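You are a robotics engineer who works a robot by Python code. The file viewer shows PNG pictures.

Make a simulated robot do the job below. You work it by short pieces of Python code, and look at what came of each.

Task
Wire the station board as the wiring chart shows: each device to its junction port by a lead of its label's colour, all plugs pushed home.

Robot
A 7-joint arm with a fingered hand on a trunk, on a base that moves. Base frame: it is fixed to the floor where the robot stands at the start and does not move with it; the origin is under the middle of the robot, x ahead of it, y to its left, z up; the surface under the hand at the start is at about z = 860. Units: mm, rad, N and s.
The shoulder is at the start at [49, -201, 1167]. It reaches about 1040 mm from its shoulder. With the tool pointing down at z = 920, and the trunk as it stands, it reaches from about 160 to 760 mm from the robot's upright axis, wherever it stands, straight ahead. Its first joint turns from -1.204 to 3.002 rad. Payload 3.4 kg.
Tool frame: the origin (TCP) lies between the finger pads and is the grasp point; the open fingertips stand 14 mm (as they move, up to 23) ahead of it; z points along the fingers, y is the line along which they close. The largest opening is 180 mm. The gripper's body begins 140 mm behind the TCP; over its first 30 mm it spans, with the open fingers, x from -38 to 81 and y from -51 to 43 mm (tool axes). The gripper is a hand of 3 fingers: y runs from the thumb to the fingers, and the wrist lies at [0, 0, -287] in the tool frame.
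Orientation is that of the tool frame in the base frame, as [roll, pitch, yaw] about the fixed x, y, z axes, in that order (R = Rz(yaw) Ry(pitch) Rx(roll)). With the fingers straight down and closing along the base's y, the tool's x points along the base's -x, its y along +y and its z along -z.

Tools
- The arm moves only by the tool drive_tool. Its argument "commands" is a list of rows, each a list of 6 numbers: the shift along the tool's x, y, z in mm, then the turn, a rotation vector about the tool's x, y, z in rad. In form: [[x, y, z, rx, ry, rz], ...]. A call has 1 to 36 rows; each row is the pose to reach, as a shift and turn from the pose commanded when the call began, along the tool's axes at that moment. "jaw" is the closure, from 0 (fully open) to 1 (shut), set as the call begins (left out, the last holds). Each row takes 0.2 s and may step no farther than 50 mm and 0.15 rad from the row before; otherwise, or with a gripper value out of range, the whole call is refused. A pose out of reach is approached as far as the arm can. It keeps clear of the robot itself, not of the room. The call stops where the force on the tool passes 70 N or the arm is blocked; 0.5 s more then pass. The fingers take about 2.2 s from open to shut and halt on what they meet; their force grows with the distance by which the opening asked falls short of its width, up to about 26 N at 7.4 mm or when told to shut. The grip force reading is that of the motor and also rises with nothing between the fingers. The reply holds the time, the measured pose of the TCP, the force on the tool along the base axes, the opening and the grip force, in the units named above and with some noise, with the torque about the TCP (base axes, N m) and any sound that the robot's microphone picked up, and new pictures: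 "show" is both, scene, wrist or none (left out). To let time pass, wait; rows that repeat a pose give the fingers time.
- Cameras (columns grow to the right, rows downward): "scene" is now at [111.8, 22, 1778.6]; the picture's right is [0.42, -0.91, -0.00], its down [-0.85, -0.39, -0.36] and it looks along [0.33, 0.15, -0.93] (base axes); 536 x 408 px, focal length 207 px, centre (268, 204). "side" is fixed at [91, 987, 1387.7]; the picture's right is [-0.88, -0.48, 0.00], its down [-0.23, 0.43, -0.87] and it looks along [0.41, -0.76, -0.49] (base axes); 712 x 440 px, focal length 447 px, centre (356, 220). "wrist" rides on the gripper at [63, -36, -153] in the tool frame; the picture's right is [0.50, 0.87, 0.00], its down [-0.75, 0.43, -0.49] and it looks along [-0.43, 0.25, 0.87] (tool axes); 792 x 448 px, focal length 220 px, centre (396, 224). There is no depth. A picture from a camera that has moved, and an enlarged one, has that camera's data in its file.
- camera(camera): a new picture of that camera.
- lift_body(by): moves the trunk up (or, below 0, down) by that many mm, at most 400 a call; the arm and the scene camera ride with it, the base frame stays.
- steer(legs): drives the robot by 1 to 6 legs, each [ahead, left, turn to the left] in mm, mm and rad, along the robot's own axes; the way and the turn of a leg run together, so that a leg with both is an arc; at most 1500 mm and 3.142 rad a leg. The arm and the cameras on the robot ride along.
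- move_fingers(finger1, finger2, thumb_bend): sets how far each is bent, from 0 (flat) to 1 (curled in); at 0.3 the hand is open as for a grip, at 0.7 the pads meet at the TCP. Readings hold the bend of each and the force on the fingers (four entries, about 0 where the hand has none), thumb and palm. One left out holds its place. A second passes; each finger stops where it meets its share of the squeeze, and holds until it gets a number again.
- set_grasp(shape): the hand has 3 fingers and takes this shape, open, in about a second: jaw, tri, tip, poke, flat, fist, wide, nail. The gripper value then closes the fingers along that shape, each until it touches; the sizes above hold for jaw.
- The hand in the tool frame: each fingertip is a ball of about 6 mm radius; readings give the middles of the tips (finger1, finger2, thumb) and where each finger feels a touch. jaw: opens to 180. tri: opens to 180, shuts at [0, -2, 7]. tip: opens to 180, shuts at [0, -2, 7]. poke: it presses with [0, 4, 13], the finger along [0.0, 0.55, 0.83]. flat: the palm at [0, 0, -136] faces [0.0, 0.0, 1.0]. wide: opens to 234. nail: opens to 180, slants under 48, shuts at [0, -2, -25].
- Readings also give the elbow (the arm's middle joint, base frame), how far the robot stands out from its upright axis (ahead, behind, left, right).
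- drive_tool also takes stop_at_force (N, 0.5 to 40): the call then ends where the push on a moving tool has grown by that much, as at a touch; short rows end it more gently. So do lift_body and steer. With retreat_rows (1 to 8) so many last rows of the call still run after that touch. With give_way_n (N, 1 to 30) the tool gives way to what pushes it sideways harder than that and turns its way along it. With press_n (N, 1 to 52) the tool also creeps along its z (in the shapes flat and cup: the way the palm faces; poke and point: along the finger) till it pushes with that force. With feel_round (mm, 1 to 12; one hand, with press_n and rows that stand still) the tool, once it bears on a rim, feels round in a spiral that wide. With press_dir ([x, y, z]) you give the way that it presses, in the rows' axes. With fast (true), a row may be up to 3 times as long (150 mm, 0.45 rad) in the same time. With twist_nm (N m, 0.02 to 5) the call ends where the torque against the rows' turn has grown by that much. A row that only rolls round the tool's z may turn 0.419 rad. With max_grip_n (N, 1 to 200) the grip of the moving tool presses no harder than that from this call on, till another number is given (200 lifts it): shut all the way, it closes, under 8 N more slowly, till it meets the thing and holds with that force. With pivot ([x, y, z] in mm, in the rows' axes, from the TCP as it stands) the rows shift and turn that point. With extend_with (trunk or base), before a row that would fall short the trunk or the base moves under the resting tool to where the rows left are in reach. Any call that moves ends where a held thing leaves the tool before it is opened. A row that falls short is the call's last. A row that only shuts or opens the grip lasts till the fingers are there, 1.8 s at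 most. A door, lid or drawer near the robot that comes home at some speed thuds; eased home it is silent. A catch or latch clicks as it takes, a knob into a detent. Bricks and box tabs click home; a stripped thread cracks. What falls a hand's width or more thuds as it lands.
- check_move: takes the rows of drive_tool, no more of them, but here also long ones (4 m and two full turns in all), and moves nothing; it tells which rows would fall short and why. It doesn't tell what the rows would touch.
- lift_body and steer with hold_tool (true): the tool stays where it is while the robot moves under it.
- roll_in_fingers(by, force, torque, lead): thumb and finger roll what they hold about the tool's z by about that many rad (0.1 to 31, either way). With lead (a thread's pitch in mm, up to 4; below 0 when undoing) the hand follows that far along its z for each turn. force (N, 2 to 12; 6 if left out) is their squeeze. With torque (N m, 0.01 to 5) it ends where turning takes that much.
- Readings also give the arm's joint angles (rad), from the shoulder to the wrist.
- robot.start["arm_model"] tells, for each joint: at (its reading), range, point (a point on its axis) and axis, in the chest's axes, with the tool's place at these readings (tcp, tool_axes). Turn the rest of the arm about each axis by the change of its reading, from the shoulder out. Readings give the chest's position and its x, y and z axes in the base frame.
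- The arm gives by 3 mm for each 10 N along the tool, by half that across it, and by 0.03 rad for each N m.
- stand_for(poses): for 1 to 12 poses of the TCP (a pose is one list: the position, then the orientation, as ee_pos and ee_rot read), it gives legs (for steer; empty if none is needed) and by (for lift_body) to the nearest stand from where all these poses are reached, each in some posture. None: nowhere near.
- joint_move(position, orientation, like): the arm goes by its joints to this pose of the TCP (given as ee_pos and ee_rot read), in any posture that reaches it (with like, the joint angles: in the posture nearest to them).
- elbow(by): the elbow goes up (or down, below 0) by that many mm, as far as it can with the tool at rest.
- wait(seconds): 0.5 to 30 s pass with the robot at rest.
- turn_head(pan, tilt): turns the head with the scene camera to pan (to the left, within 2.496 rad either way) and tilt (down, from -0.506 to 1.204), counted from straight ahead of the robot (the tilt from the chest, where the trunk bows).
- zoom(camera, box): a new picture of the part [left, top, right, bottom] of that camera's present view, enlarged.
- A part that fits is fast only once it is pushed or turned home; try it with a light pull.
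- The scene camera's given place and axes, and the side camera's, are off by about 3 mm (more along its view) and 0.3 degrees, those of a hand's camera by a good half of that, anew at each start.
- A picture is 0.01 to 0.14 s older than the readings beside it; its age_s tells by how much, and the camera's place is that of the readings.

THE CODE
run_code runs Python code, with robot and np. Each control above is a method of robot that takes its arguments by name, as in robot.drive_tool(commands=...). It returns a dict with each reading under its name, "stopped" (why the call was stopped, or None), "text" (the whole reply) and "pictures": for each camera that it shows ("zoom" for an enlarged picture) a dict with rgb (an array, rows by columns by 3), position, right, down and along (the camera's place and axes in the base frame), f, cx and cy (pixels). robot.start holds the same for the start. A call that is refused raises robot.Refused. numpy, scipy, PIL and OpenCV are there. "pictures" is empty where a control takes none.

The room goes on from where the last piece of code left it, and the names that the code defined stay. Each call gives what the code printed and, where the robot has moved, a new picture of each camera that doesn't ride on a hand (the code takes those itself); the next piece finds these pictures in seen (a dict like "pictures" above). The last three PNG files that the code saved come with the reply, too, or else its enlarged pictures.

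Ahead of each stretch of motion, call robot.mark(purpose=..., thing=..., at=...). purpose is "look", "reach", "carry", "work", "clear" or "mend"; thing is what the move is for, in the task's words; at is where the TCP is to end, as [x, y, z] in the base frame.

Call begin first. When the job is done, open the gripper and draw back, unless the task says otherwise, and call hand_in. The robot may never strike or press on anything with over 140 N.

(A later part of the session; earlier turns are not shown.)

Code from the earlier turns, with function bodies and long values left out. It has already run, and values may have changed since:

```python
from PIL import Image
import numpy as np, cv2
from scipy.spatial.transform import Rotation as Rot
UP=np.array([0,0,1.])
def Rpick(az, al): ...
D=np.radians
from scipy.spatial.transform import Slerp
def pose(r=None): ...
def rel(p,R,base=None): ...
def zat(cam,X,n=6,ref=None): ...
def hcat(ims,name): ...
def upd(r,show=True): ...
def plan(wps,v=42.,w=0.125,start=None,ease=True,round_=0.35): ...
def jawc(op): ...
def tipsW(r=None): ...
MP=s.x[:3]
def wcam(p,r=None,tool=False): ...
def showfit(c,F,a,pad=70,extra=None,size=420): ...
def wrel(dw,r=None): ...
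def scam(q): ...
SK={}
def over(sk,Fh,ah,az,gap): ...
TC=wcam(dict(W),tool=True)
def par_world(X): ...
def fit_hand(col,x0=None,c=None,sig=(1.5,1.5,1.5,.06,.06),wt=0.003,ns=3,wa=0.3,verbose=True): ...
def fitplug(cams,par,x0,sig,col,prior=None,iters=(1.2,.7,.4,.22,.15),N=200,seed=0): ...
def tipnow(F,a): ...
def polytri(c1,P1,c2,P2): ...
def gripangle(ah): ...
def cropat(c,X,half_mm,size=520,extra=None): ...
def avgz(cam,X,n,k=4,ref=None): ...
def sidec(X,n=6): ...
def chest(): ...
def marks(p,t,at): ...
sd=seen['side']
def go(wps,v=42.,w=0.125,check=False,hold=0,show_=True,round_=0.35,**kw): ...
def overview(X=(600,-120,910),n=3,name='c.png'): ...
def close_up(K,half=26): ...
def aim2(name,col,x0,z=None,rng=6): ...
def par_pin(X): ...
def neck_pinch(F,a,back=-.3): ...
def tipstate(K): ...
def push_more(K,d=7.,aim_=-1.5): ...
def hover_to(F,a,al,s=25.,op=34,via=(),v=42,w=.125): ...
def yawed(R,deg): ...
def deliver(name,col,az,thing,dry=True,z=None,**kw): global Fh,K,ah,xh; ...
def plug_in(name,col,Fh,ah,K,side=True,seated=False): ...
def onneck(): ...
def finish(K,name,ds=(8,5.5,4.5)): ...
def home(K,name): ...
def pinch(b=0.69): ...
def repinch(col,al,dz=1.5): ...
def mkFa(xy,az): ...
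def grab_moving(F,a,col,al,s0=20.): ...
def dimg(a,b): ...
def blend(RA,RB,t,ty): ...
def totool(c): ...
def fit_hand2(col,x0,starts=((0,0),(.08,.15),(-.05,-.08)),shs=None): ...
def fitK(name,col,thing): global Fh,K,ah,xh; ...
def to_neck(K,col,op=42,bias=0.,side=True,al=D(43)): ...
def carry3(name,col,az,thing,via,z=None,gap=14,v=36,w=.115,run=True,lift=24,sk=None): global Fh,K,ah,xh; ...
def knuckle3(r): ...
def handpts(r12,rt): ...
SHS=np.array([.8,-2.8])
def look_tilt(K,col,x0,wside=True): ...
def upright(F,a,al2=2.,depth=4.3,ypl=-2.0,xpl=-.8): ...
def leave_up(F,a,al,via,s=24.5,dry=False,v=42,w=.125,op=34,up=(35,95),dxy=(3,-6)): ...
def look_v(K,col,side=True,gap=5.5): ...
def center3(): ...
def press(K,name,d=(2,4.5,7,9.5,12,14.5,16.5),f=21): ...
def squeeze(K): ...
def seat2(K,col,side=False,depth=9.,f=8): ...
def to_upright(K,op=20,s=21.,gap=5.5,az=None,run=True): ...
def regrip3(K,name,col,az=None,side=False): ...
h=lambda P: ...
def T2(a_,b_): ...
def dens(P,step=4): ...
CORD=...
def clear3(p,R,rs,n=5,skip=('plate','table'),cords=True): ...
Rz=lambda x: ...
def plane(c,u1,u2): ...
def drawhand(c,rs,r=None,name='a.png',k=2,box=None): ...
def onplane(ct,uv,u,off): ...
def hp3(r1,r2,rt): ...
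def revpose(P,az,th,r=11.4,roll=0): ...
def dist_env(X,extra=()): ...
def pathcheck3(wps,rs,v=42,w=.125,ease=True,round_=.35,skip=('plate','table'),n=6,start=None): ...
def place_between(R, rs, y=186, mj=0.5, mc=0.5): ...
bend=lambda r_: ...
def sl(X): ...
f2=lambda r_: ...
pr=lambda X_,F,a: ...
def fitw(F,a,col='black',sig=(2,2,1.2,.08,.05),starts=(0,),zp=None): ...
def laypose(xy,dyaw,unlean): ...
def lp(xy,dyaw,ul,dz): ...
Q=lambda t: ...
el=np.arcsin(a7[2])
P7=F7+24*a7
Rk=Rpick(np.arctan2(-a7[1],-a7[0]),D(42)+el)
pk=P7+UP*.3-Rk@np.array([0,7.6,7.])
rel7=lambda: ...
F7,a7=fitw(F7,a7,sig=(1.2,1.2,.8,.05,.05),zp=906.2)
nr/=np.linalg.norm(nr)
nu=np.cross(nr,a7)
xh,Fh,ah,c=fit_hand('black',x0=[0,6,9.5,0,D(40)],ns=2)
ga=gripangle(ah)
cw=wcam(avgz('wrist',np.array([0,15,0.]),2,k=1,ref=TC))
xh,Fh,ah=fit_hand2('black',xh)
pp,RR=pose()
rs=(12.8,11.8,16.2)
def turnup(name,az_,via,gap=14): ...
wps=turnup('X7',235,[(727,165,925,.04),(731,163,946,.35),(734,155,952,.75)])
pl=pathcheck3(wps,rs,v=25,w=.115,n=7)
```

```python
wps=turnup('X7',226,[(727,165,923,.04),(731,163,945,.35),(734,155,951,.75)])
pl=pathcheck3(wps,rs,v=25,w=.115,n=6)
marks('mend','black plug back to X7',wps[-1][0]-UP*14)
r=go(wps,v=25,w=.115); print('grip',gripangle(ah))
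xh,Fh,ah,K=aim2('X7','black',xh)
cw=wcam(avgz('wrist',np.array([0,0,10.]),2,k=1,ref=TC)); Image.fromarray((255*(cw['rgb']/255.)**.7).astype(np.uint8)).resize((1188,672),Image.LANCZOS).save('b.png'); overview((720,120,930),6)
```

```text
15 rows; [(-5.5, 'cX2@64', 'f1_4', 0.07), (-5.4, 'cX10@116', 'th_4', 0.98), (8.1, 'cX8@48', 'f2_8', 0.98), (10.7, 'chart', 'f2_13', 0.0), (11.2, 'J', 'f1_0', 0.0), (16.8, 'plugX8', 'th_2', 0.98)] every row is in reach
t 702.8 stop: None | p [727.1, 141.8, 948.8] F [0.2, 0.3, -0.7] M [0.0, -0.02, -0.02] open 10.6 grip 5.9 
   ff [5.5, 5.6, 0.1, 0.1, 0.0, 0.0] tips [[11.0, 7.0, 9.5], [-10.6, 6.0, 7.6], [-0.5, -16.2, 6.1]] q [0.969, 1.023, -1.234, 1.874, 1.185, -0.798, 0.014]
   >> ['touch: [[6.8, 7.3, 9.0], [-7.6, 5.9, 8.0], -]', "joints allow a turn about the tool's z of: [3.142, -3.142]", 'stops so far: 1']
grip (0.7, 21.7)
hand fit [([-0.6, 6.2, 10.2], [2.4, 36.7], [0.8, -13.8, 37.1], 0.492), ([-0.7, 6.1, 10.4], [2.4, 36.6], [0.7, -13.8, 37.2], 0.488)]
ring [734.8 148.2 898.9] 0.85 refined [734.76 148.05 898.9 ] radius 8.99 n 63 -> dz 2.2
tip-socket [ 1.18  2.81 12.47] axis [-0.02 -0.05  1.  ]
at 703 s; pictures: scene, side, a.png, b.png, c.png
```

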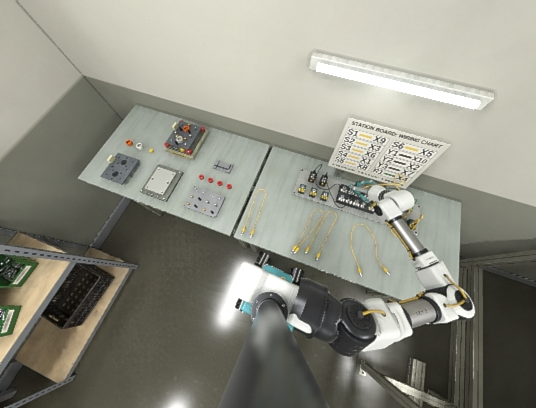

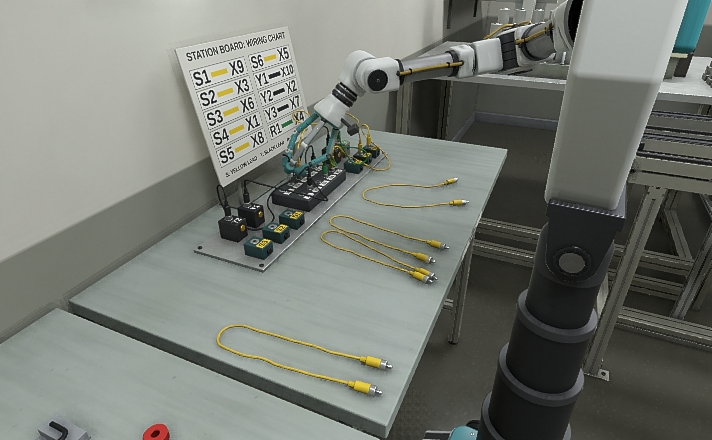

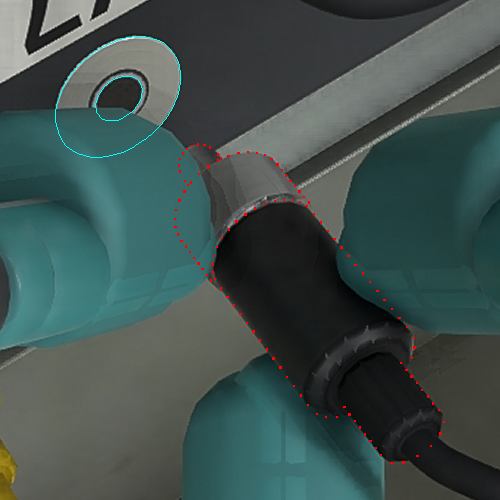

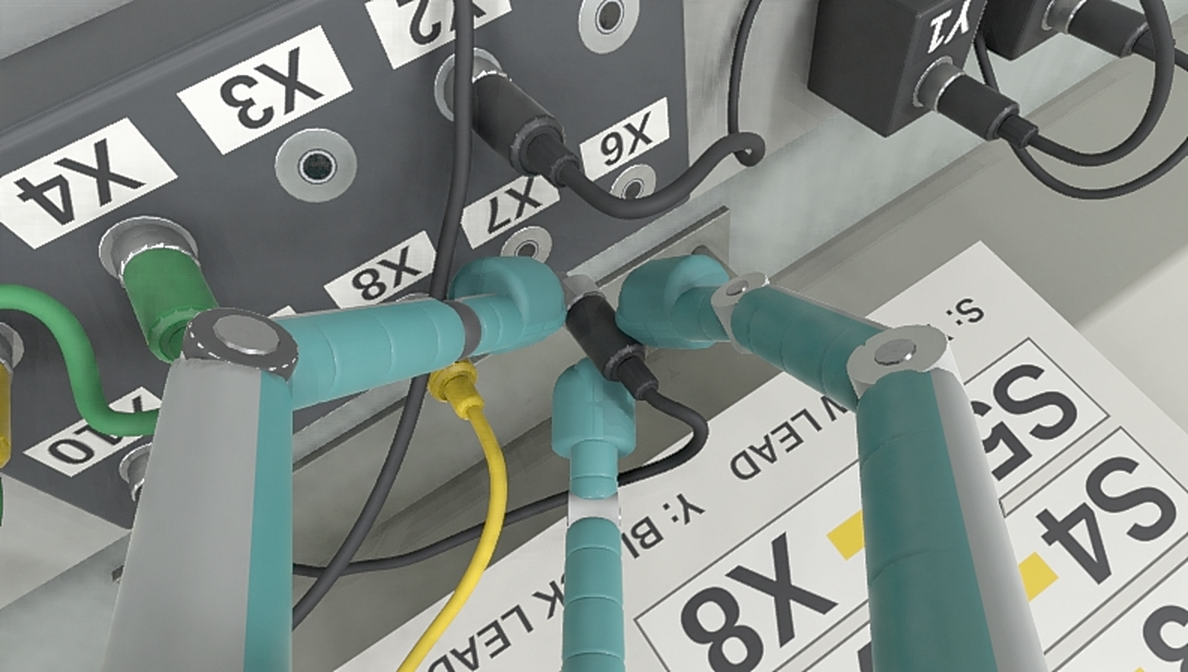

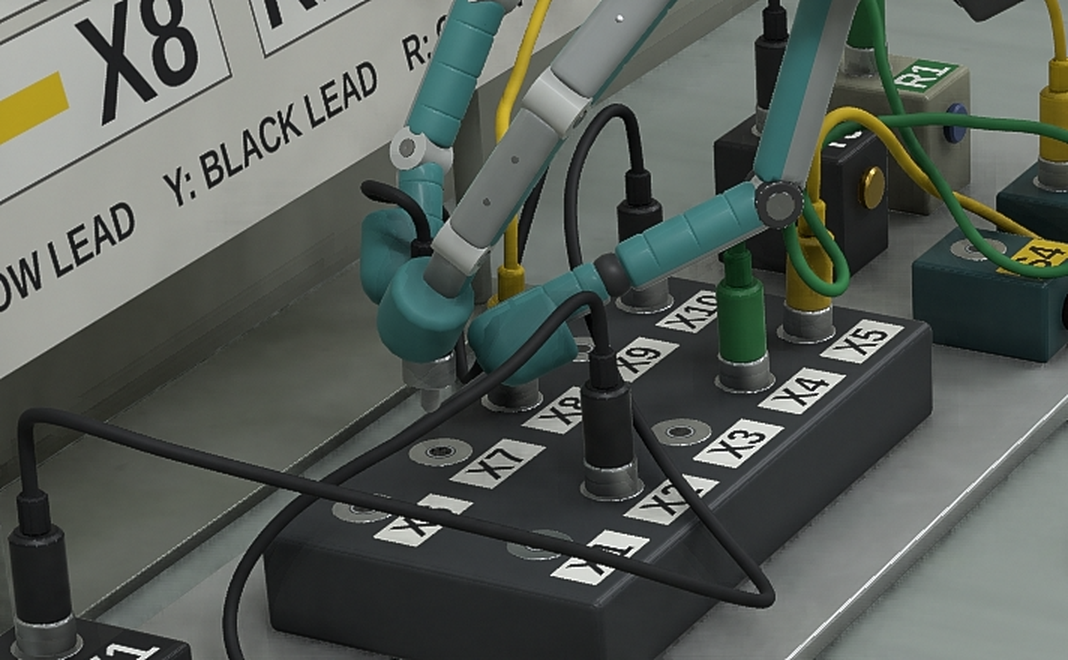

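```python
xh,Fh,ah=fit_hand2('black',xh,starts=((0,0),(.03,.06),(-.03,-.05)))
pp,RR=pose(); v_=wcam(TC)['position']-K if False else (pp+RR@MP-K); v_[2]=0; v_/=np.linalg.norm(v_); K=K+v_*1.0; print(K, tipnow(Fh,ah)-K, RR@ah)
```

```text
[-0.4  6.   9.6] [ 1.8 35.3] [ 1.1 -2.3] tip [  0.6 -13.3  36.9] sc 0.857
[-0.4  6.   9.5] [ 1.8 35.2] [ 1.1 -2.3] tip [  0.6 -13.3  36.8] sc 0.857
[-0.3  3.8 13. ] [-9.4 16.2] [4.9 2.4] tip [-5.8 -5.4 44.7] sc 0.697
[733.86 147.86 898.9 ] [ 2.41  3.23 12.85] [-0.04 -0.06  1.  ]
at 703 s; pictures: a.png
```

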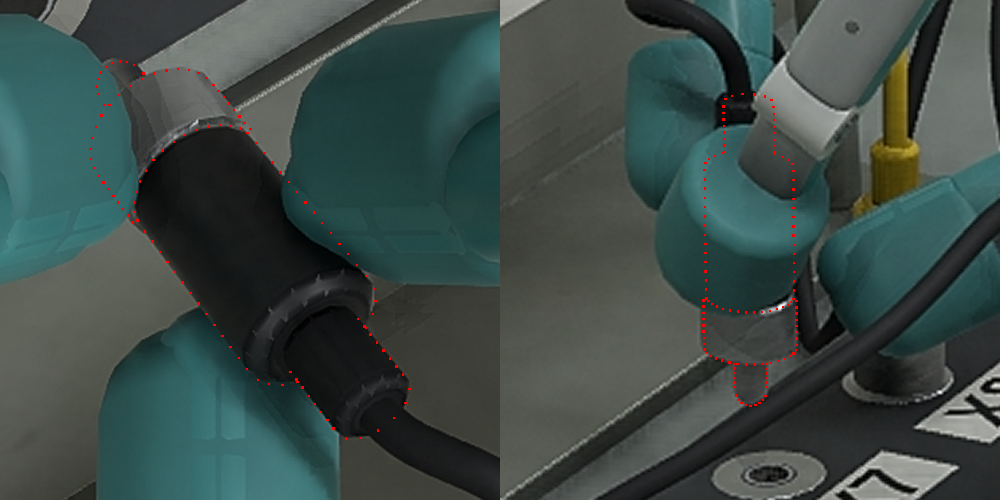

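```python
ok,F,a=seat2(K,'black',side=True); print(ok)
```

```text
t 704.8 stop: None | p [726.9, 140.4, 931.4] F [1.2, 0.9, 5.9] M [0.08, -0.04, -0.01] open 12.7 grip 5.9 
   ff [6.2, 6.3, 0.0, 0.0, 0.0, 0.0] tips [[10.6, 9.0, 9.8], [-10.7, 8.0, 8.2], [-0.5, -16.2, 6.1]] q [0.976, 0.99, -1.253, 1.848, 1.15, -0.85, 0.03]
   >> ['touch: [[6.4, 8.6, 8.9], [-7.3, 7.6, 8.3], -]', "joints allow a turn about the tool's z of: [4.189, -3.142]", 'stops so far: 1']
tip-socket (rigid) [ 1.13 -0.23 -5.26]
  off [0.2 0.1] gap 6.7 tilt [4.1 1.4] neck-K [ 3.4  1.2 44.6] sc 0.829
grip (-8.3, 21.4)
True
at 705 s; pictures: scene, side, a.png
```

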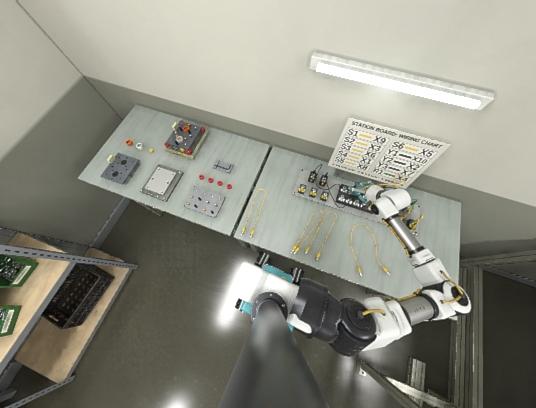

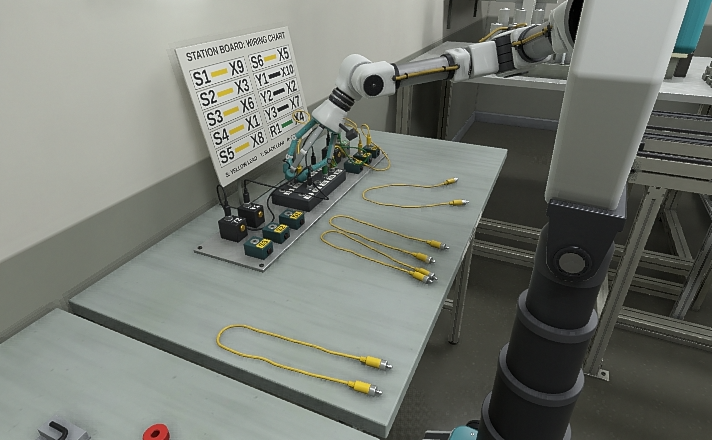

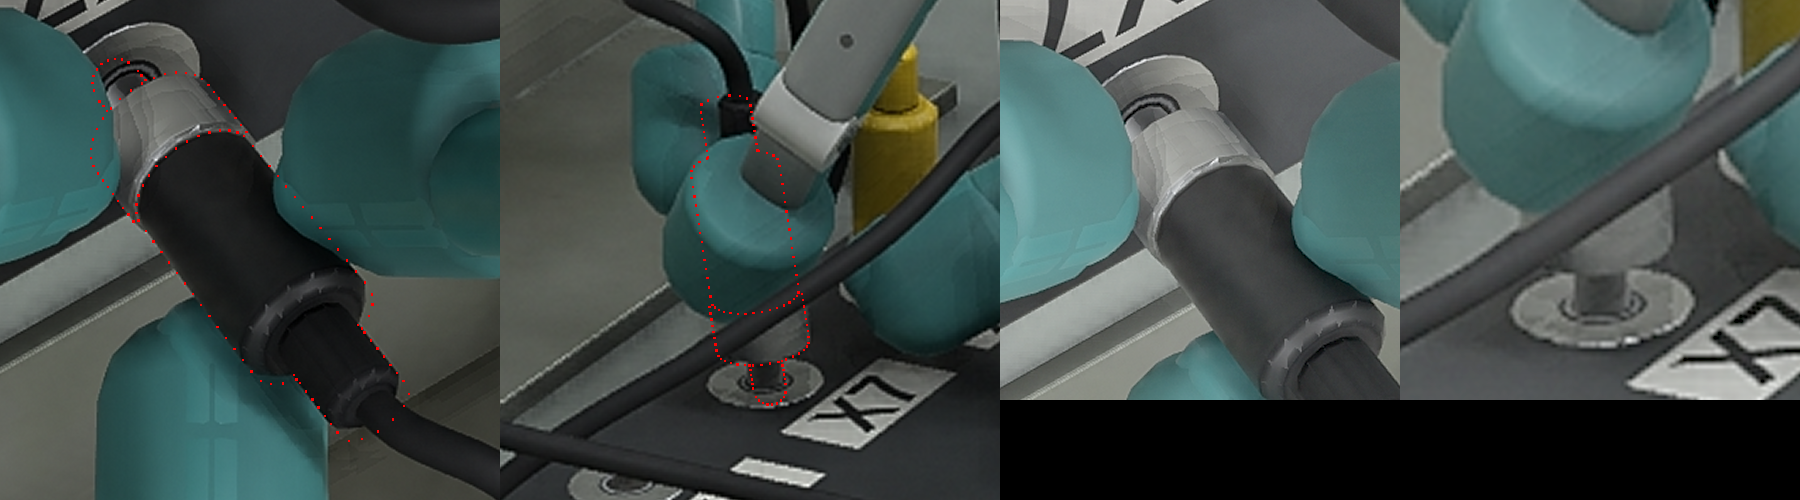

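```python
ok=regrip3(K,'X7','black',side=True); print(ok)
cw=wcam(avgz('wrist',np.array([0,0,0.]),2,k=1,ref=TC)); Image.fromarray((255*(cw['rgb']/255.)**.7).astype(np.uint8)).resize((1188,672),Image.LANCZOS).save('b.png')
```

```text
every row is in reach (10.0, 'plugX8', 'f2')
t 707.0 stop: None | p [733.7, 146.3, 933.4] F [-0.6, -0.3, -0.2] M [-0.03, -0.03, -0.03] open 20.0 grip 0.0 
   ff [0.1, 0.0, 0.0, 0.0, 0.0, 0.0] tips [[13.0, 7.6, 7.1], [-14.0, 8.8, 6.9], [-0.5, -16.2, 6.1]] q [1.276, 0.581, -1.389, 1.422, 1.319, -1.548, 0.014]
   >> ["joints allow a turn about the tool's z of: [3.316, -2.967]", 'stops so far: 1']
t 708.9 stop: stopped in row 1: the held thing left the tool; the commanded pose is now the measured one | p [733.5, 146.8, 933.0] F [0.1, -0.1, 0.3] M [0.0, 0.02, 0.0] open 0.0 grip 7.6 
   ff [0.0, 0.0, 0.0, 0.1, 0.0, 0.0] tips [[7.0, 2.6, 7.1], [-8.5, 2.8, 7.7], [0.3, -1.8, 7.6]] q [1.274, 0.581, -1.391, 1.424, 1.318, -1.548, 0.016]
   >> ['mean force: [-0.2, -0.34, 0.15]', "joints allow a turn about the tool's z of: [3.316, -2.967]", 'stops so far: 1', 'stopped in row 1: the held thing left the tool; the commanded pose is now the measured one']
[-0.7  7. ] 8.9
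  off [-0.1  0.4] gap 5.7 tilt [-9.3  5.1] neck-K [-7.1  4.2 42.9] sc 0.672
  off [ 0.4 -0. ] gap 7.5 tilt [ 0.9 -4.1] neck-K [ 1.1 -3.3 45.4] sc 0.645
axis at tips (tool) [5.5 0.  7.9]
False
at 709 s; pictures: scene, side, a.png, b.png
```

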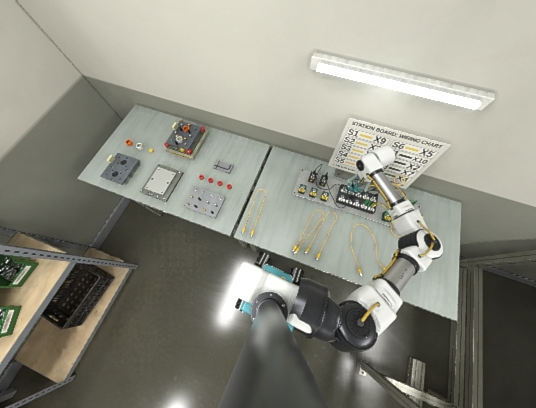

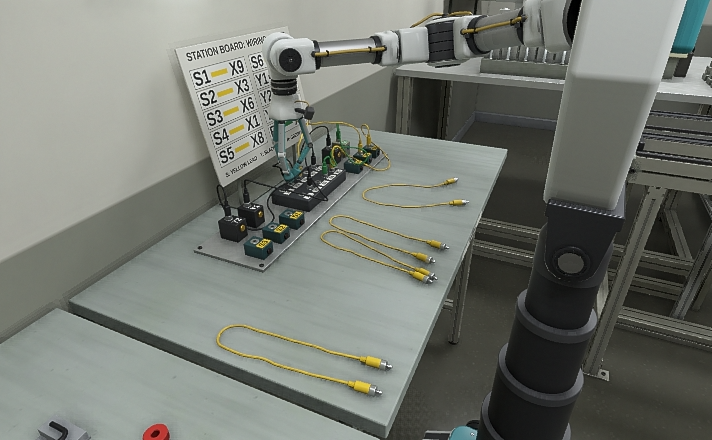

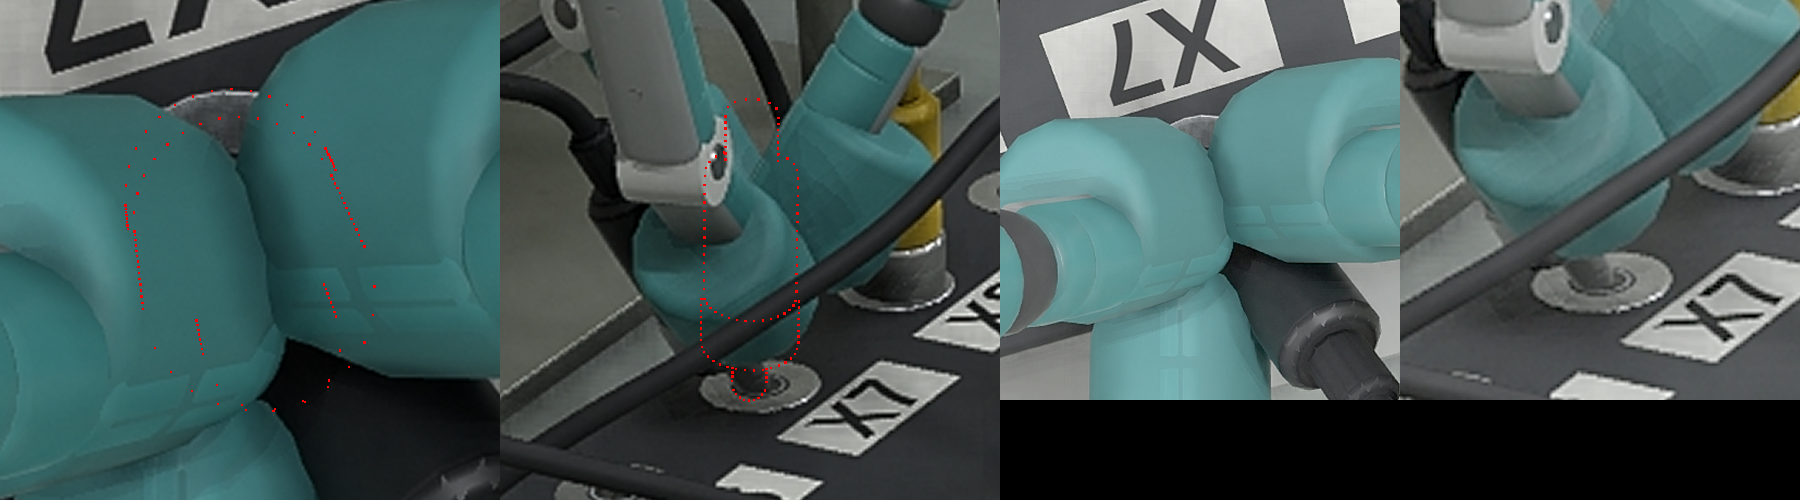

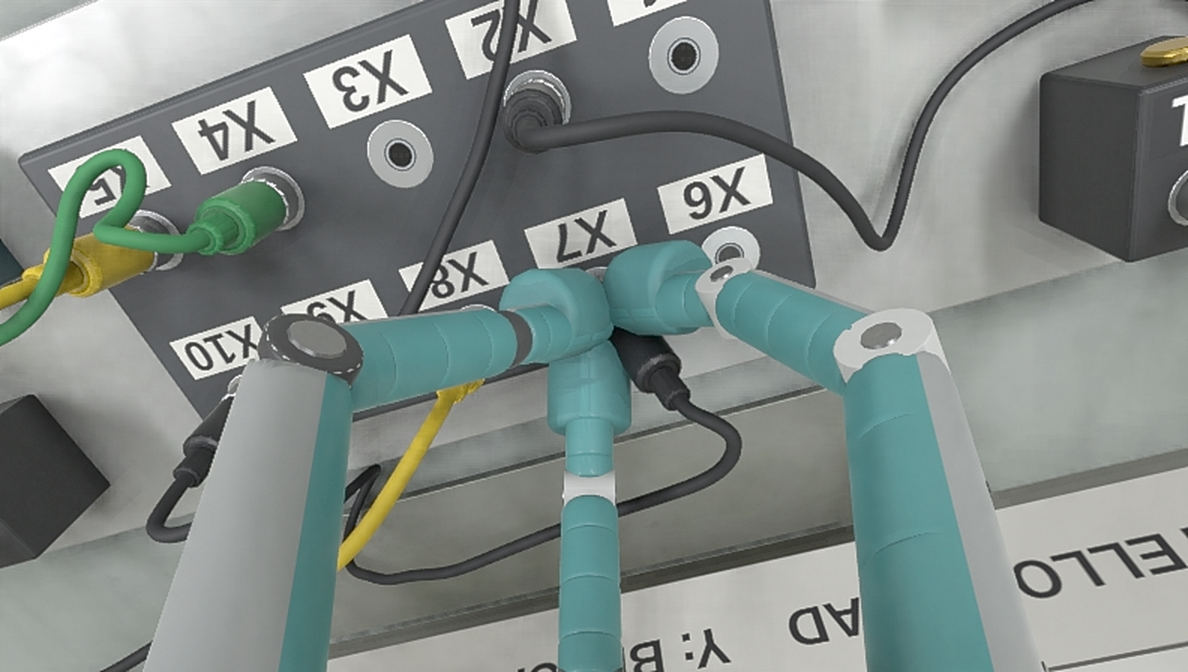

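```python
pp,RR=pose(); M=K+np.array([7,7,20.]); cw=wcam(avgz('wrist',RR.T@(M-pp),4,k=3,ref=TC)); cs=zat('side',M,6,ref=sd); cs['shift']=5
def pr(X_,F,a): return .003*((X_[:,5:]-SHS)**2).sum(1)+.01*((F-7*a-K)**2).sum(1)
out=[]
for i,(tl,az_) in enumerate(((30,45),(36,35),(25,55),(40,50))):
    a_=np.array([np.sin(D(tl))*np.cos(D(az_)),np.sin(D(tl))*np.sin(D(az_)),np.cos(D(tl))]); M=K+23*a_
    out.append(fitplug([cw,cs],par_world,[*M,D(az_+180),D(90-tl),*SHS],(1.5,1.5,1.5,.12,.06,1,1),'black',prior=pr,N=280,seed=i,iters=(1.,.6,.4,.25,.2)))
out.sort(key=lambda o:-o[3])
for o in out: print(o[0][:3].round(1),(np.degrees(o[0][3:5])%360).round(1),o[0][5:].round(1),'tip-K',(o[1]-7*o[2]-K).round(1),round(o[3],3))
x,F7,a7,sc=out[0]; hcat([showfit(cw,F7,a7,size=600,pad=120),showfit(cs,F7+x[5]*cs['right']+x[6]*cs['down'],a7,size=600,pad=80)],'a.png')
print('tool',RR.T@(F7+24*a7-pp),RR.T@a7)
```

```text
[742.9 155.9 919.8] [223.5  62.4] [ 0.7 -2. ] tip-K [1.3 0.7 0.6] 0.861
[742.9 155.9 919.8] [223.4  62.4] [ 0.7 -2. ] tip-K [1.3 0.7 0.6] 0.861
[742.9 155.9 919.8] [223.3  62.4] [ 0.7 -2. ] tip-K [1.3 0.8 0.5] 0.861
[743.  155.7 919.1] [221.4  59.5] [ 1.4 -3.1] tip-K [0.3 0.1 0.4] 0.845
tool [-0.72 16.83  6.05] [-0.02  0.46 -0.89]
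at 709 s; pictures: a.png
```

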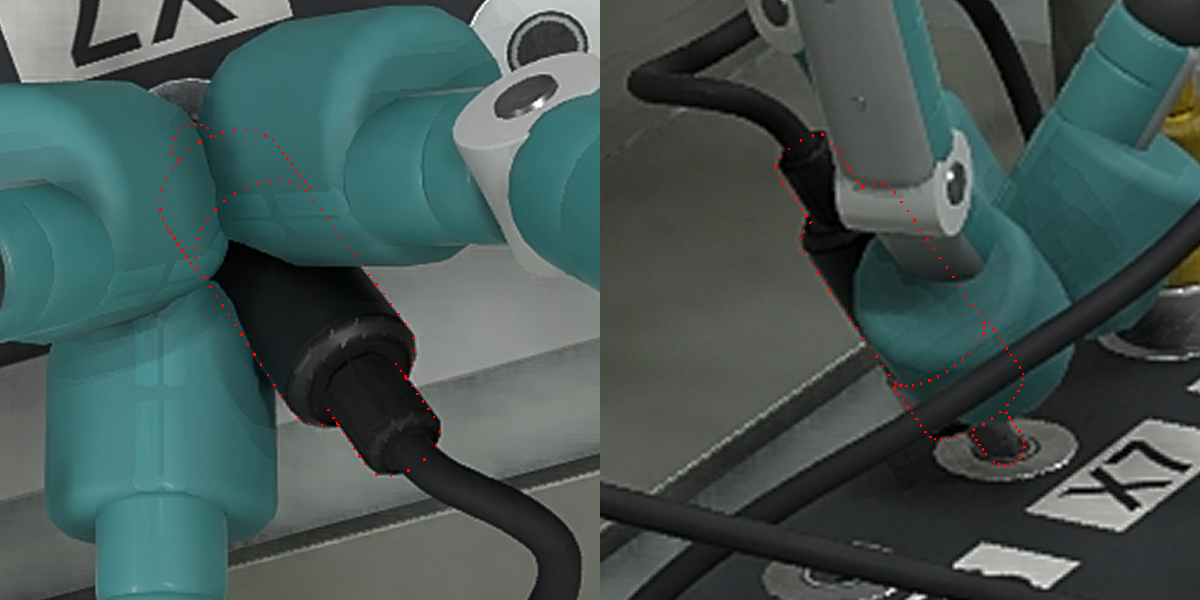

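```python
cw=wcam(avgz('wrist',np.array([0,40,0.]),2,k=2,ref=TC)); cs=sidec(K+[25,0,25]); cc=scam(zat('scene',K+[30,0,20],6)); cc['position']=np.array(cc['position'])+[-3.6,6.3,0]
Image.fromarray((255*(cw['rgb']/255.)**.7).astype(np.uint8)).resize((1584,896),Image.LANCZOS).save('a.png')
Image.fromarray((255*(cs['rgb']/255.)**.6).astype(np.uint8)).resize((1424,880),Image.LANCZOS).save('b.png')
Image.fromarray((255*(cc['rgb']/255.)**.6).astype(np.uint8)).resize((1072,816),Image.LANCZOS).save('c.png')
```

```text
at 709 s; pictures: a.png, b.png, c.png
```

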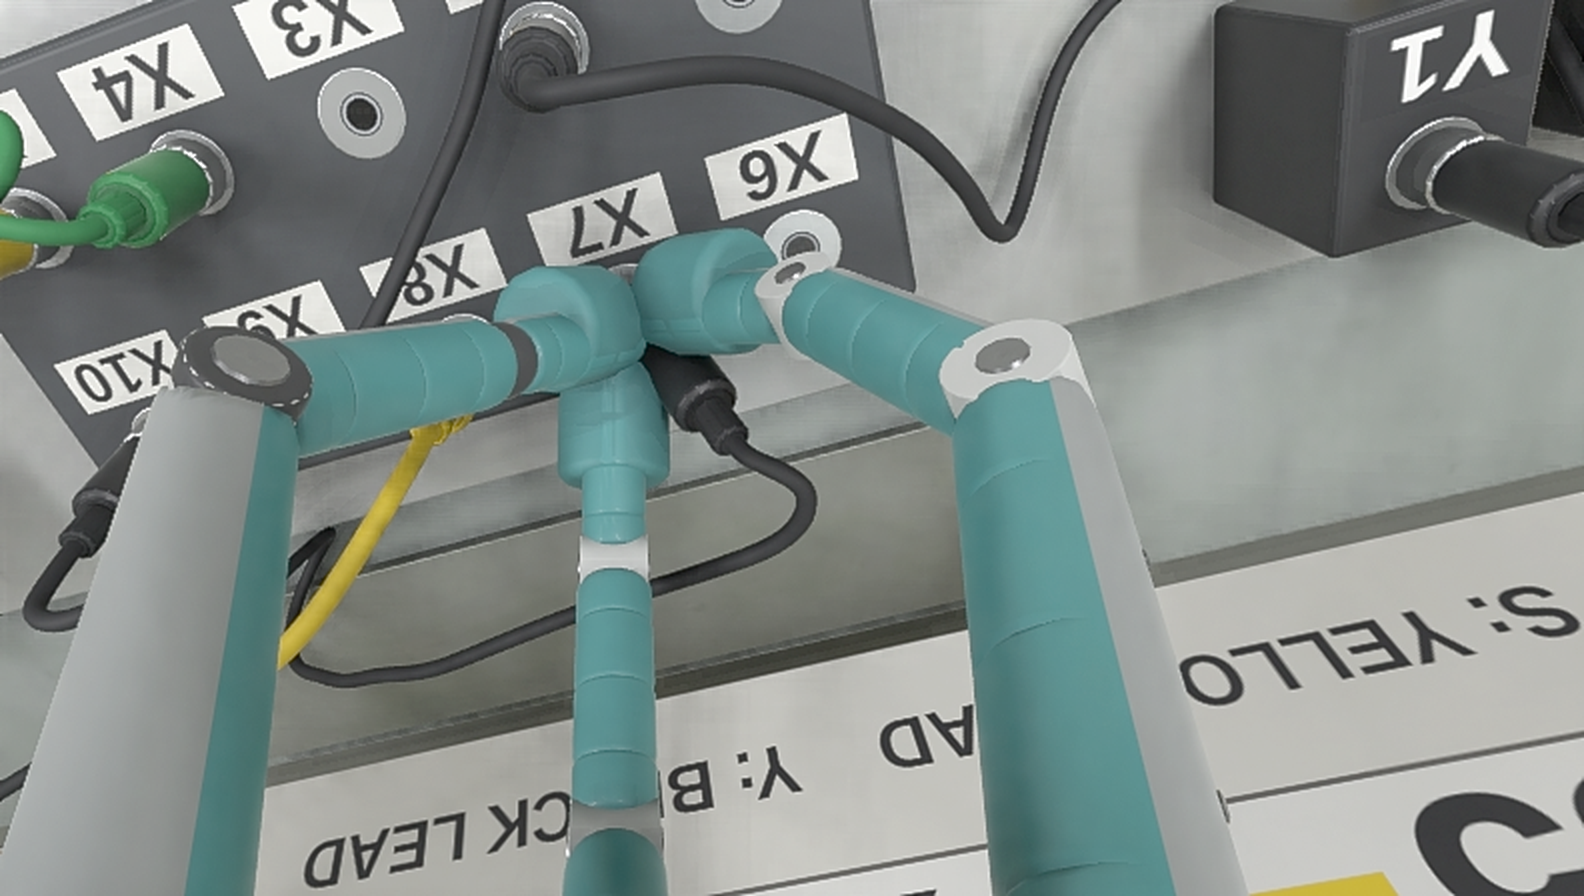

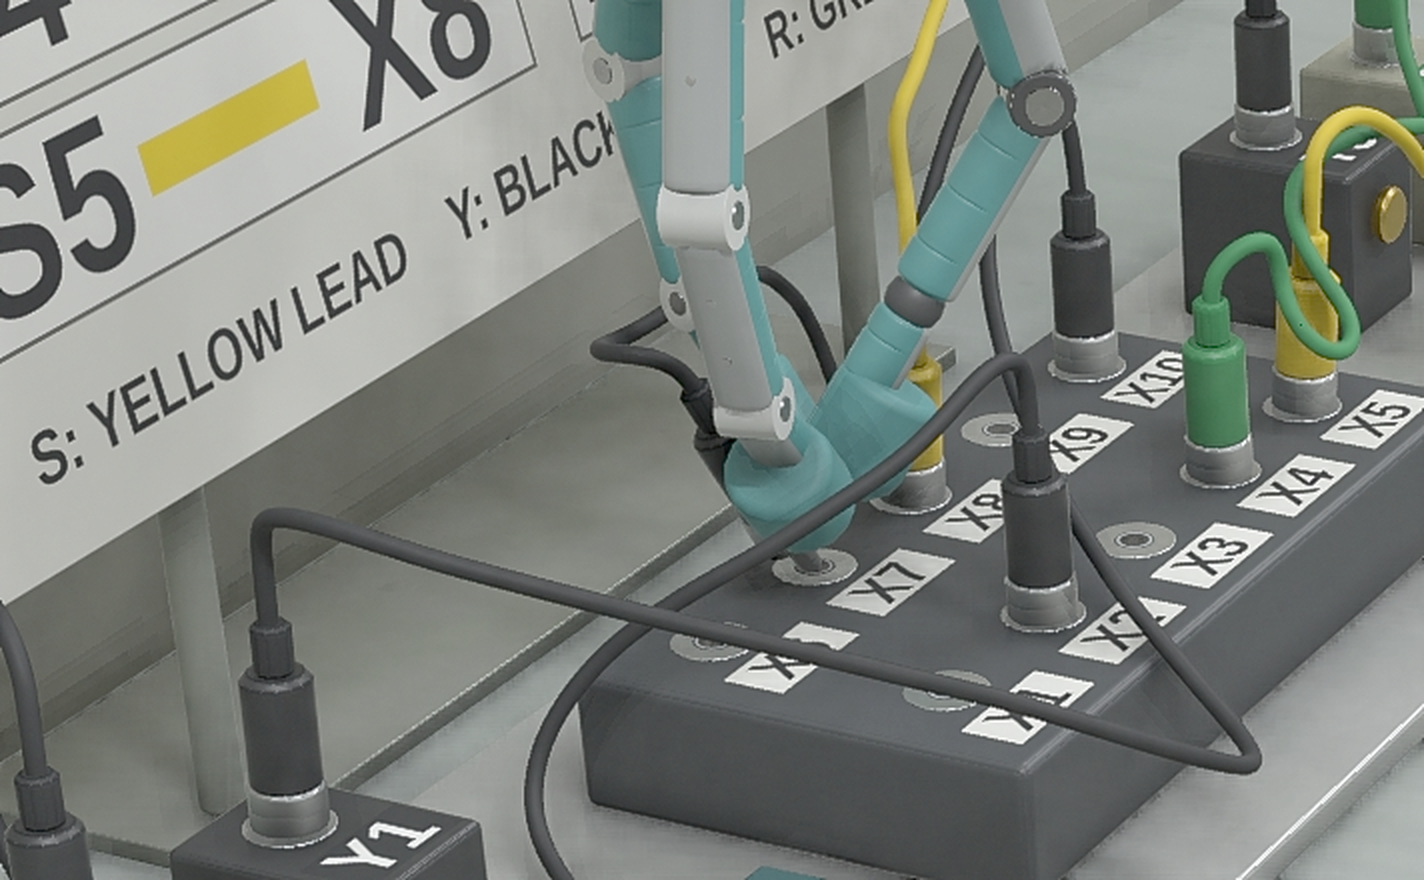

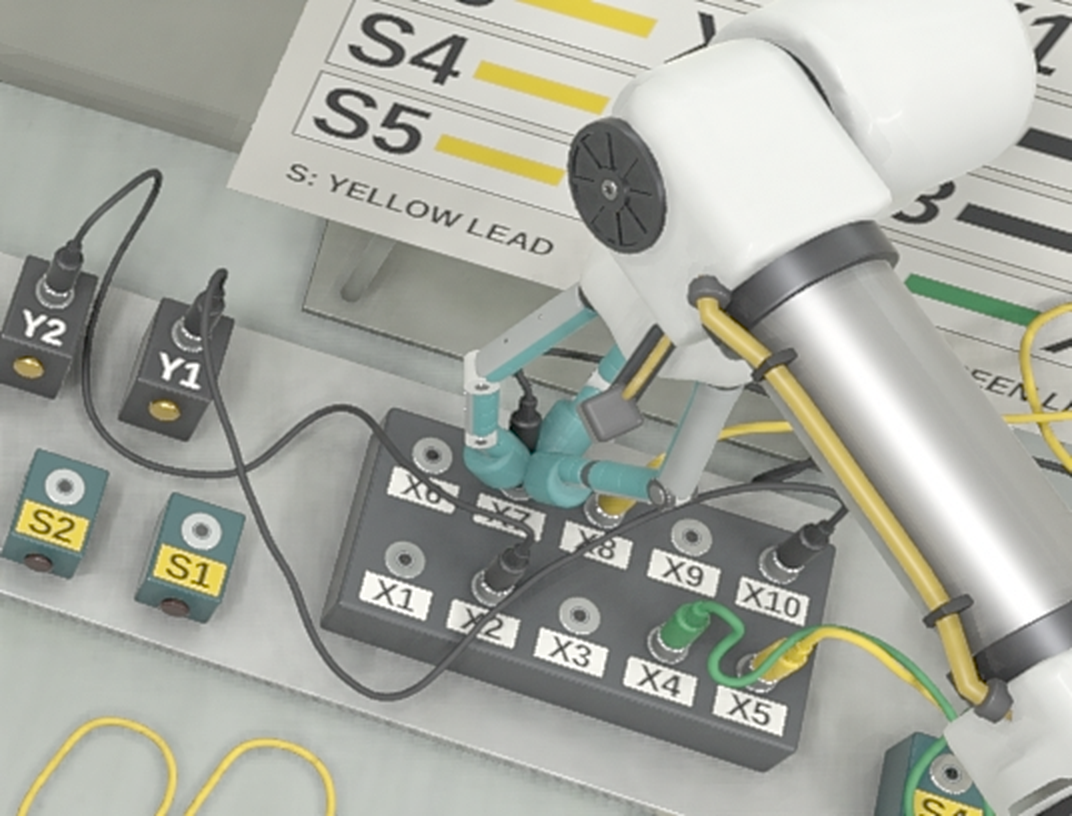

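```python
o=polytri(cs,h([(680,372),(645,353),(615,352),(598,348),(625,334),(660,318),(770,274),(800,300),(825,350)]),cw,h([(735,447),(770,466),(800,485),(806,510),(775,545),(720,568),(655,587),(570,617),(480,648),(400,674),(335,680),(298,655),(300,600),(328,535)]))
CORD['cX7']=[tuple(F7+41.5*a7)]+[tuple(x[0][:3]) for x in o]
pp,RR=pose(); dC=(F7+22.5*a7-pp); dC[2]=0; print('shift',dC,RR.T@dC)
for rs_ in ((16.3,)*3,(11.8,)*3): print(clear3(pp+dC,RR,rs_,4,skip=('J','plate','table')))
print(clear3(pp,RR,(11.8,)*3,3,skip=('J','plate','table')))
```

```text
(340.0, 186.0) [[752.3, 166.9, 946.6, -0.0], [848.3, 47.7, 883.0, 0.0]]
(322.5, 176.5) [[755.7, 173.6, 952.6, -0.0], [808.8, 108.5, 918.1, 0.1]]
(307.5, 176.0) [[762.6, 174.9, 952.0, -0.0], [787.7, 144.4, 935.8, 0.0]]
(299.0, 174.0) [[772.4, 168.3, 948.5, -0.0], [772.9, 167.7, 948.2, 0.0]]
(312.5, 167.0) [[759.9, 174.4, 956.4, -0.0], [782.0, 147.4, 942.2, 0.0]]
(330.0, 159.0) [[750.7, 173.8, 961.5, -0.1], [793.4, 121.1, 934.1, 0.0]]
(385.0, 137.0) [[817.2, 50.1, 914.8, 0.0]]
(400.0, 150.0) [[820.4, 35.3, 902.4, 0.1]]
(412.5, 175.0) [[821.2, 26.0, 886.0, 0.0]]
shift [11.61 11.21  0.  ] [-0.67 16.12 -0.03]
[(5.0, 'cX7@96', 'f2_3'), (5.5, 'chart', 'f2_13'), (18.3, 'cX2@80', 'f1_3'), (20.0, 'cX8@24', 'th_7')]
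[(3.2, 'cX7@96', 'f2_3'), (7.4, 'chart', 'f2_13'), (20.3, 'cX8@24', 'th_7'), (20.7, 'cX2@80', 'f1_4')]
[(-5.9, 'cX7@100', 'f2_4'), (11.9, 'cX10@116', 'th_4'), (16.1, 'cX2@64', 'f1_4')]
at 709 s; pictures: none, as the robot has not moved
```

```python
CORD['cX7']=[(752,167,947),(756,174,953),(763,175,952),(772,168,948),(782,147,942),(793,121,934),(817,50,915)]
pl=[(pp+dC*k-UP*1.5*k,Rz(D(-24*j))@RR) for k,j in ((0,0),(.1,0),(.35,.1),(.62,.35),(.85,.65),(1,.9),(1,1))]
print([clear3(q,Q,(16.8,)*3,1,skip=('J','plate','table'))[0] for q,Q in pl])
marks('mend','leaning plug in X7',pl[-1][0])
r=upd(robot.drive_tool(commands=[[float(x) for x in rel(*q)] for q in pl],jaw=jawc(21),max_grip_n=22))
F7,a7=fitw(F7,a7,sig=(1.5,1.5,1.,.12,.06)); pp,RR=pose(); print('tip-K',F7-7*a7-K,'axis at tips',RR.T@(F7+a7*(pp[2]-7-F7[2])/a7[2]-pp))
```

```text
[(7.1, 'cX7@56', 'f2_4'), (5.6, 'cX7@56', 'f2_4'), (3.0, 'cX7@56', 'f2_4'), (1.8, 'cX7@56', 'f2_4'), (2.1, 'cX7@56', 'f2_4'), (2.8, 'cX7@60', 'f2_4'), (4.1, 'cX7@60', 'f2_4')]
t 711.4 stop: None | p [742.5, 157.4, 931.0] F [0.6, -0.1, 0.3] M [-0.03, -0.01, -0.04] open 20.7 grip 0.0 
   ff [0.0, 0.0, 0.1, 0.1, 0.0, 0.0] tips [[14.3, 8.5, 7.8], [-13.8, 8.3, 7.2], [-0.6, -15.8, 6.8]] q [1.257, 0.527, -1.351, 1.356, 1.29, -1.569, 0.41]
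   >> ["joints allow a turn about the tool's z of: [2.618, -3.316]", 'stops so far: 1']
mid [743.1 155.6 918.4] az/el [235.8  65.5] sc [0.97]
tip-K [ 3.87 -0.17 -1.43] axis at tips [-0.51  2.04  6.99]
at 711 s; pictures: scene, side, a.png
```

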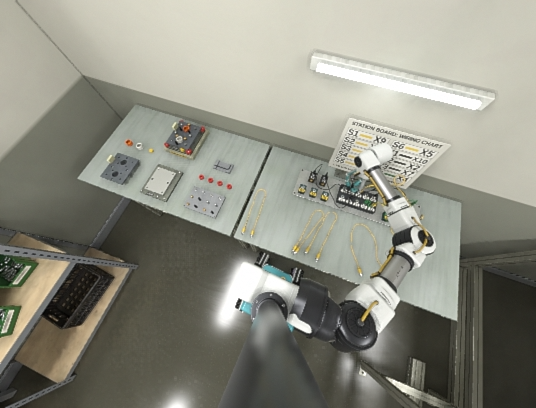

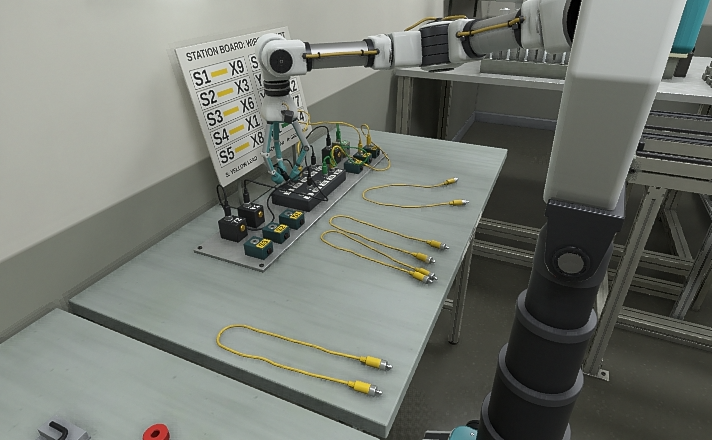

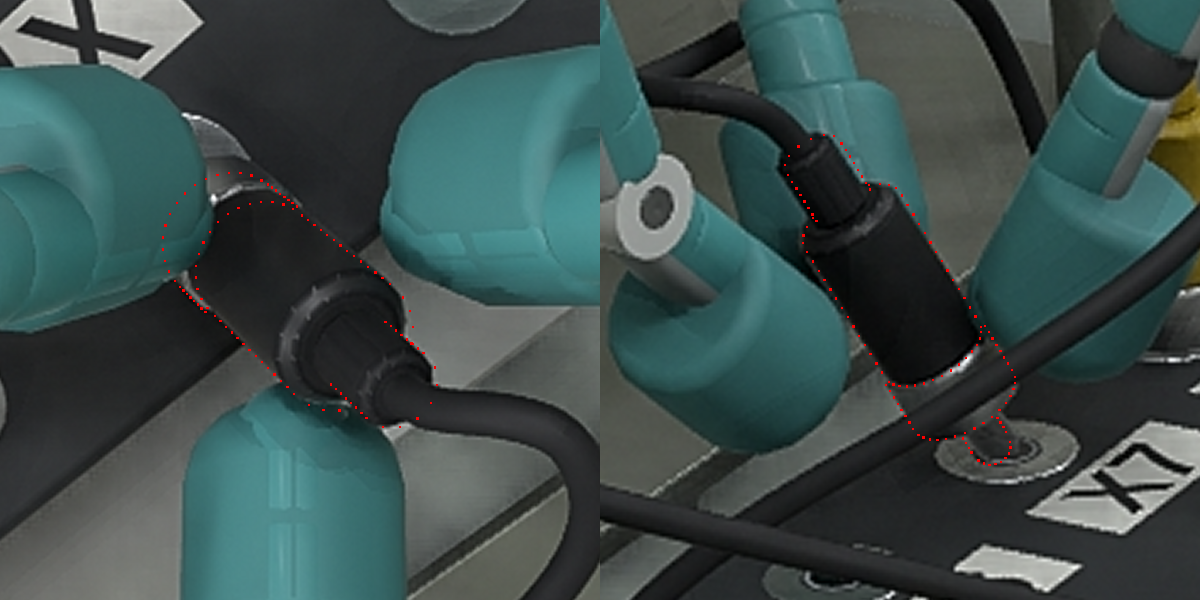

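```python
pp,RR=pose(); tgt=np.array([K[0]-.8,K[1]-.8,931.5]); d=tgt-pp
r=upd(robot.drive_tool(commands=[wrel([.8,.6,0]),wrel([.8,.6,0])]+[wrel(d*k) for k in (.15,.35,.55,.75,.9,1)],jaw=jawc(11)))
F,a,ims,e=look_v(K,'black',side=True); hcat(ims+close_up(K),'a.png')
```

```text
t 713.4 stop: None | p [733.1, 148.9, 931.7] F [1.9, 3.0, 2.6] M [0.04, -0.05, 0.0] open 14.7 grip 13.2 
   ff [12.3, 11.8, 0.0, 0.0, 9.0, 0.1] tips [[10.1, 6.2, 6.7], [-10.3, 5.5, 6.7], [0.5, -8.2, 5.0]] q [1.246, 0.569, -1.342, 1.41, 1.29, -1.571, 0.419]
   >> ['touch: [[7.0, 4.8, 4.9], [-6.6, 4.9, 6.4], [0.0, -4.3, 6.2]]', "joints allow a turn about the tool's z of: [2.618, -3.316]", 'stops so far: 1']
  off [-0.   0.1] gap 6.2 tilt [6.2 3.2] neck-K [ 4.7  2.5 43.9] sc 0.788
  off [-0.2  0.3] gap 6.3 tilt [6.9 2.7] neck-K [ 5.1  2.3 43.9] sc 0.787
axis at tips (tool) [-0.9  3.6  5.8]
at 713 s; pictures: scene, side, a.png
```

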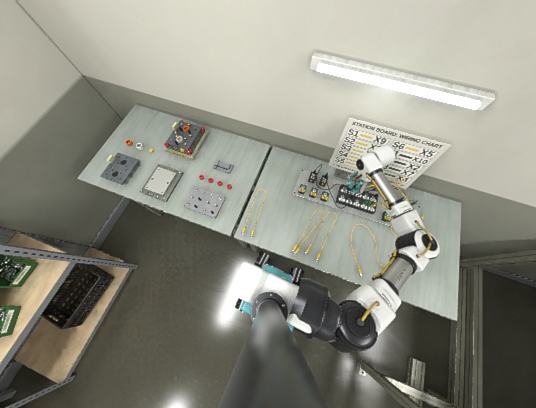

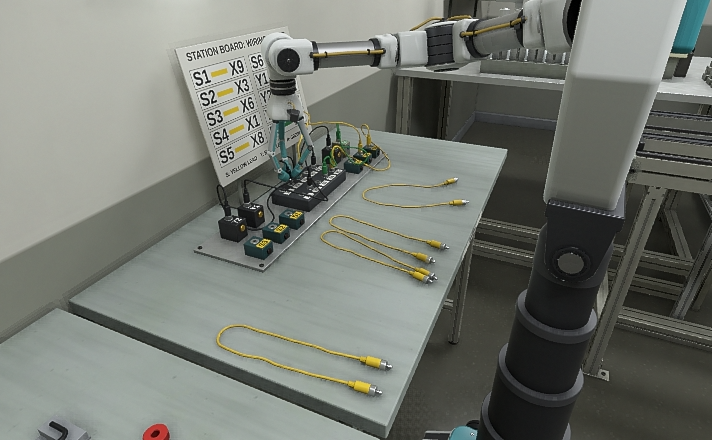

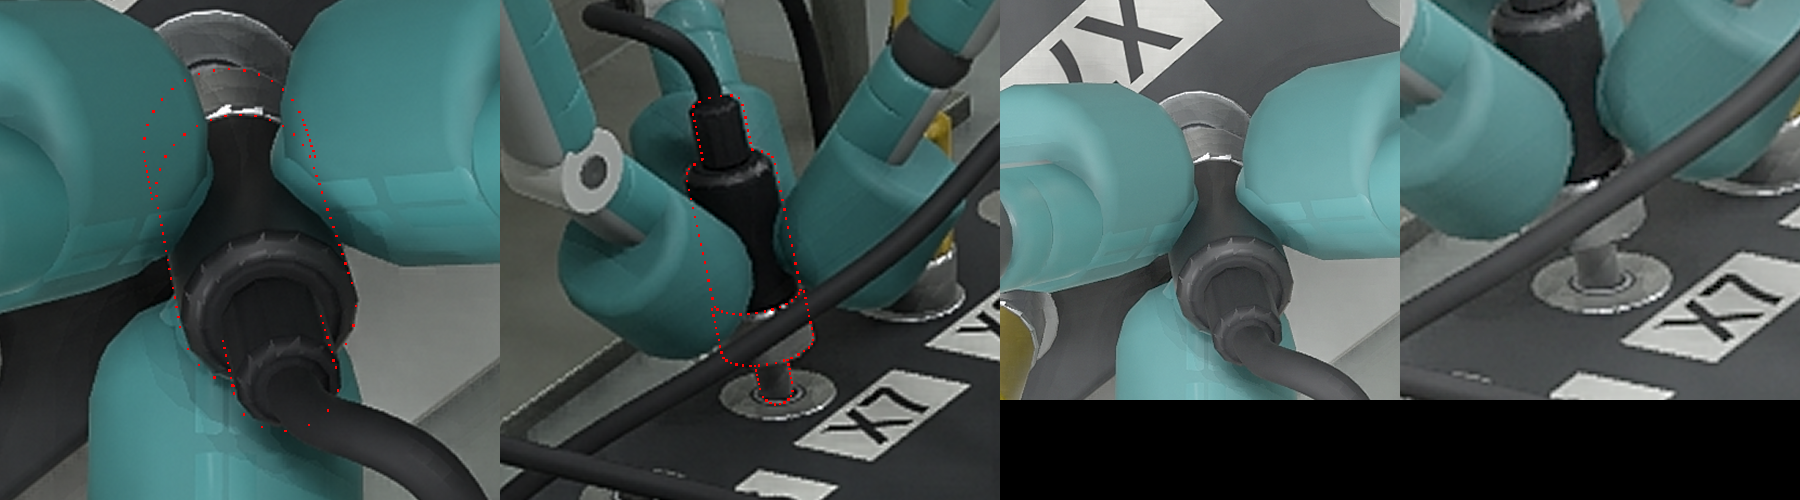

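```python
pp,RR=pose(); c,rad=center3(); G=np.array([*c,6.5]); ax=np.cross(a,UP); Q=Rot.from_rotvec(ax*.85).as_matrix()@RR; p=np.array([K[0],K[1],(pp+RR@G)[2]+.3])-Q@G
sl_=Slerp([0,1],Rot.from_matrix([RR,Q])); pl=[(pp+(p-pp)*k,sl_([k]).as_matrix()[0]) for k in (.3,.7,1.)]
r=upd(robot.drive_tool(commands=[[float(x) for x in rel(*q)] for q in pl],jaw=1.0,max_grip_n=22))
F,a,ims,e=look_v(K,'black',side=True); hcat(ims+close_up(K),'a.png')
if min(r['finger forces'][i] for i in (0,1,4))>8 and np.hypot(*a[:2])<.08 and (F-K)[2]<8:
    marks('work','plug in X7',pose()[0]-UP*6); press(K,'X7'); hcat(close_up(K),'b.png')
```

```text
t 714.5 stop: None | p [730.6, 146.2, 932.0] F [0.9, 2.5, 0.8] M [0.06, -0.04, -0.01] open 14.7 grip 22.2 
   ff [20.3, 19.1, 0.0, 0.0, 18.1, 0.0] tips [[10.1, 6.2, 6.7], [-9.6, 6.0, 5.5], [0.0, -7.2, 4.2]] q [1.203, 0.656, -1.319, 1.546, 1.239, -1.484, 0.461]
   >> ['touch: [[7.2, 5.5, 4.8], [-5.8, 5.2, 6.1], [0.0, -4.9, 4.1]]', "joints allow a turn about the tool's z of: [2.618, -3.491]", 'stops so far: 1']
  off [-0.1  0.1] gap 6.5 tilt [ 3.4 -1.4] neck-K [ 2.5 -0.9 44.4] sc 0.775
  off [-0.1  0.1] gap 6.5 tilt [ 3.4 -1.4] neck-K [ 2.5 -0.9 44.4] sc 0.775
axis at tips (tool) [-0.8  4.2  6.1]
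centre [0.3 3.1] r 10.3 to socket [-0.1 -0.1  0. ]
t 716.2 stop: None | p [731.3, 145.4, 923.7] F [-0.3, 2.0, 13.4] M [0.08, -0.07, -0.01] open 15.6 grip 21.9 
   ff [21.6, 20.4, 0.0, 0.0, 21.7, 0.0] tips [[9.7, 6.1, 5.3], [-8.7, 6.9, 6.7], [0.3, -6.6, 4.9]] q [1.204, 0.654, -1.346, 1.532, 1.241, -1.452, 0.457]
   >> ['touch: [[7.3, 5.1, 4.8], [-6.9, 5.6, 5.2], [-0.3, -3.2, 4.6]]', "joints allow a turn about the tool's z of: [2.618, -3.491]", 'heard: snap', 'stops so far: 1']
X7 SNAP
at 716 s; pictures: scene, side, a.png, b.png
```

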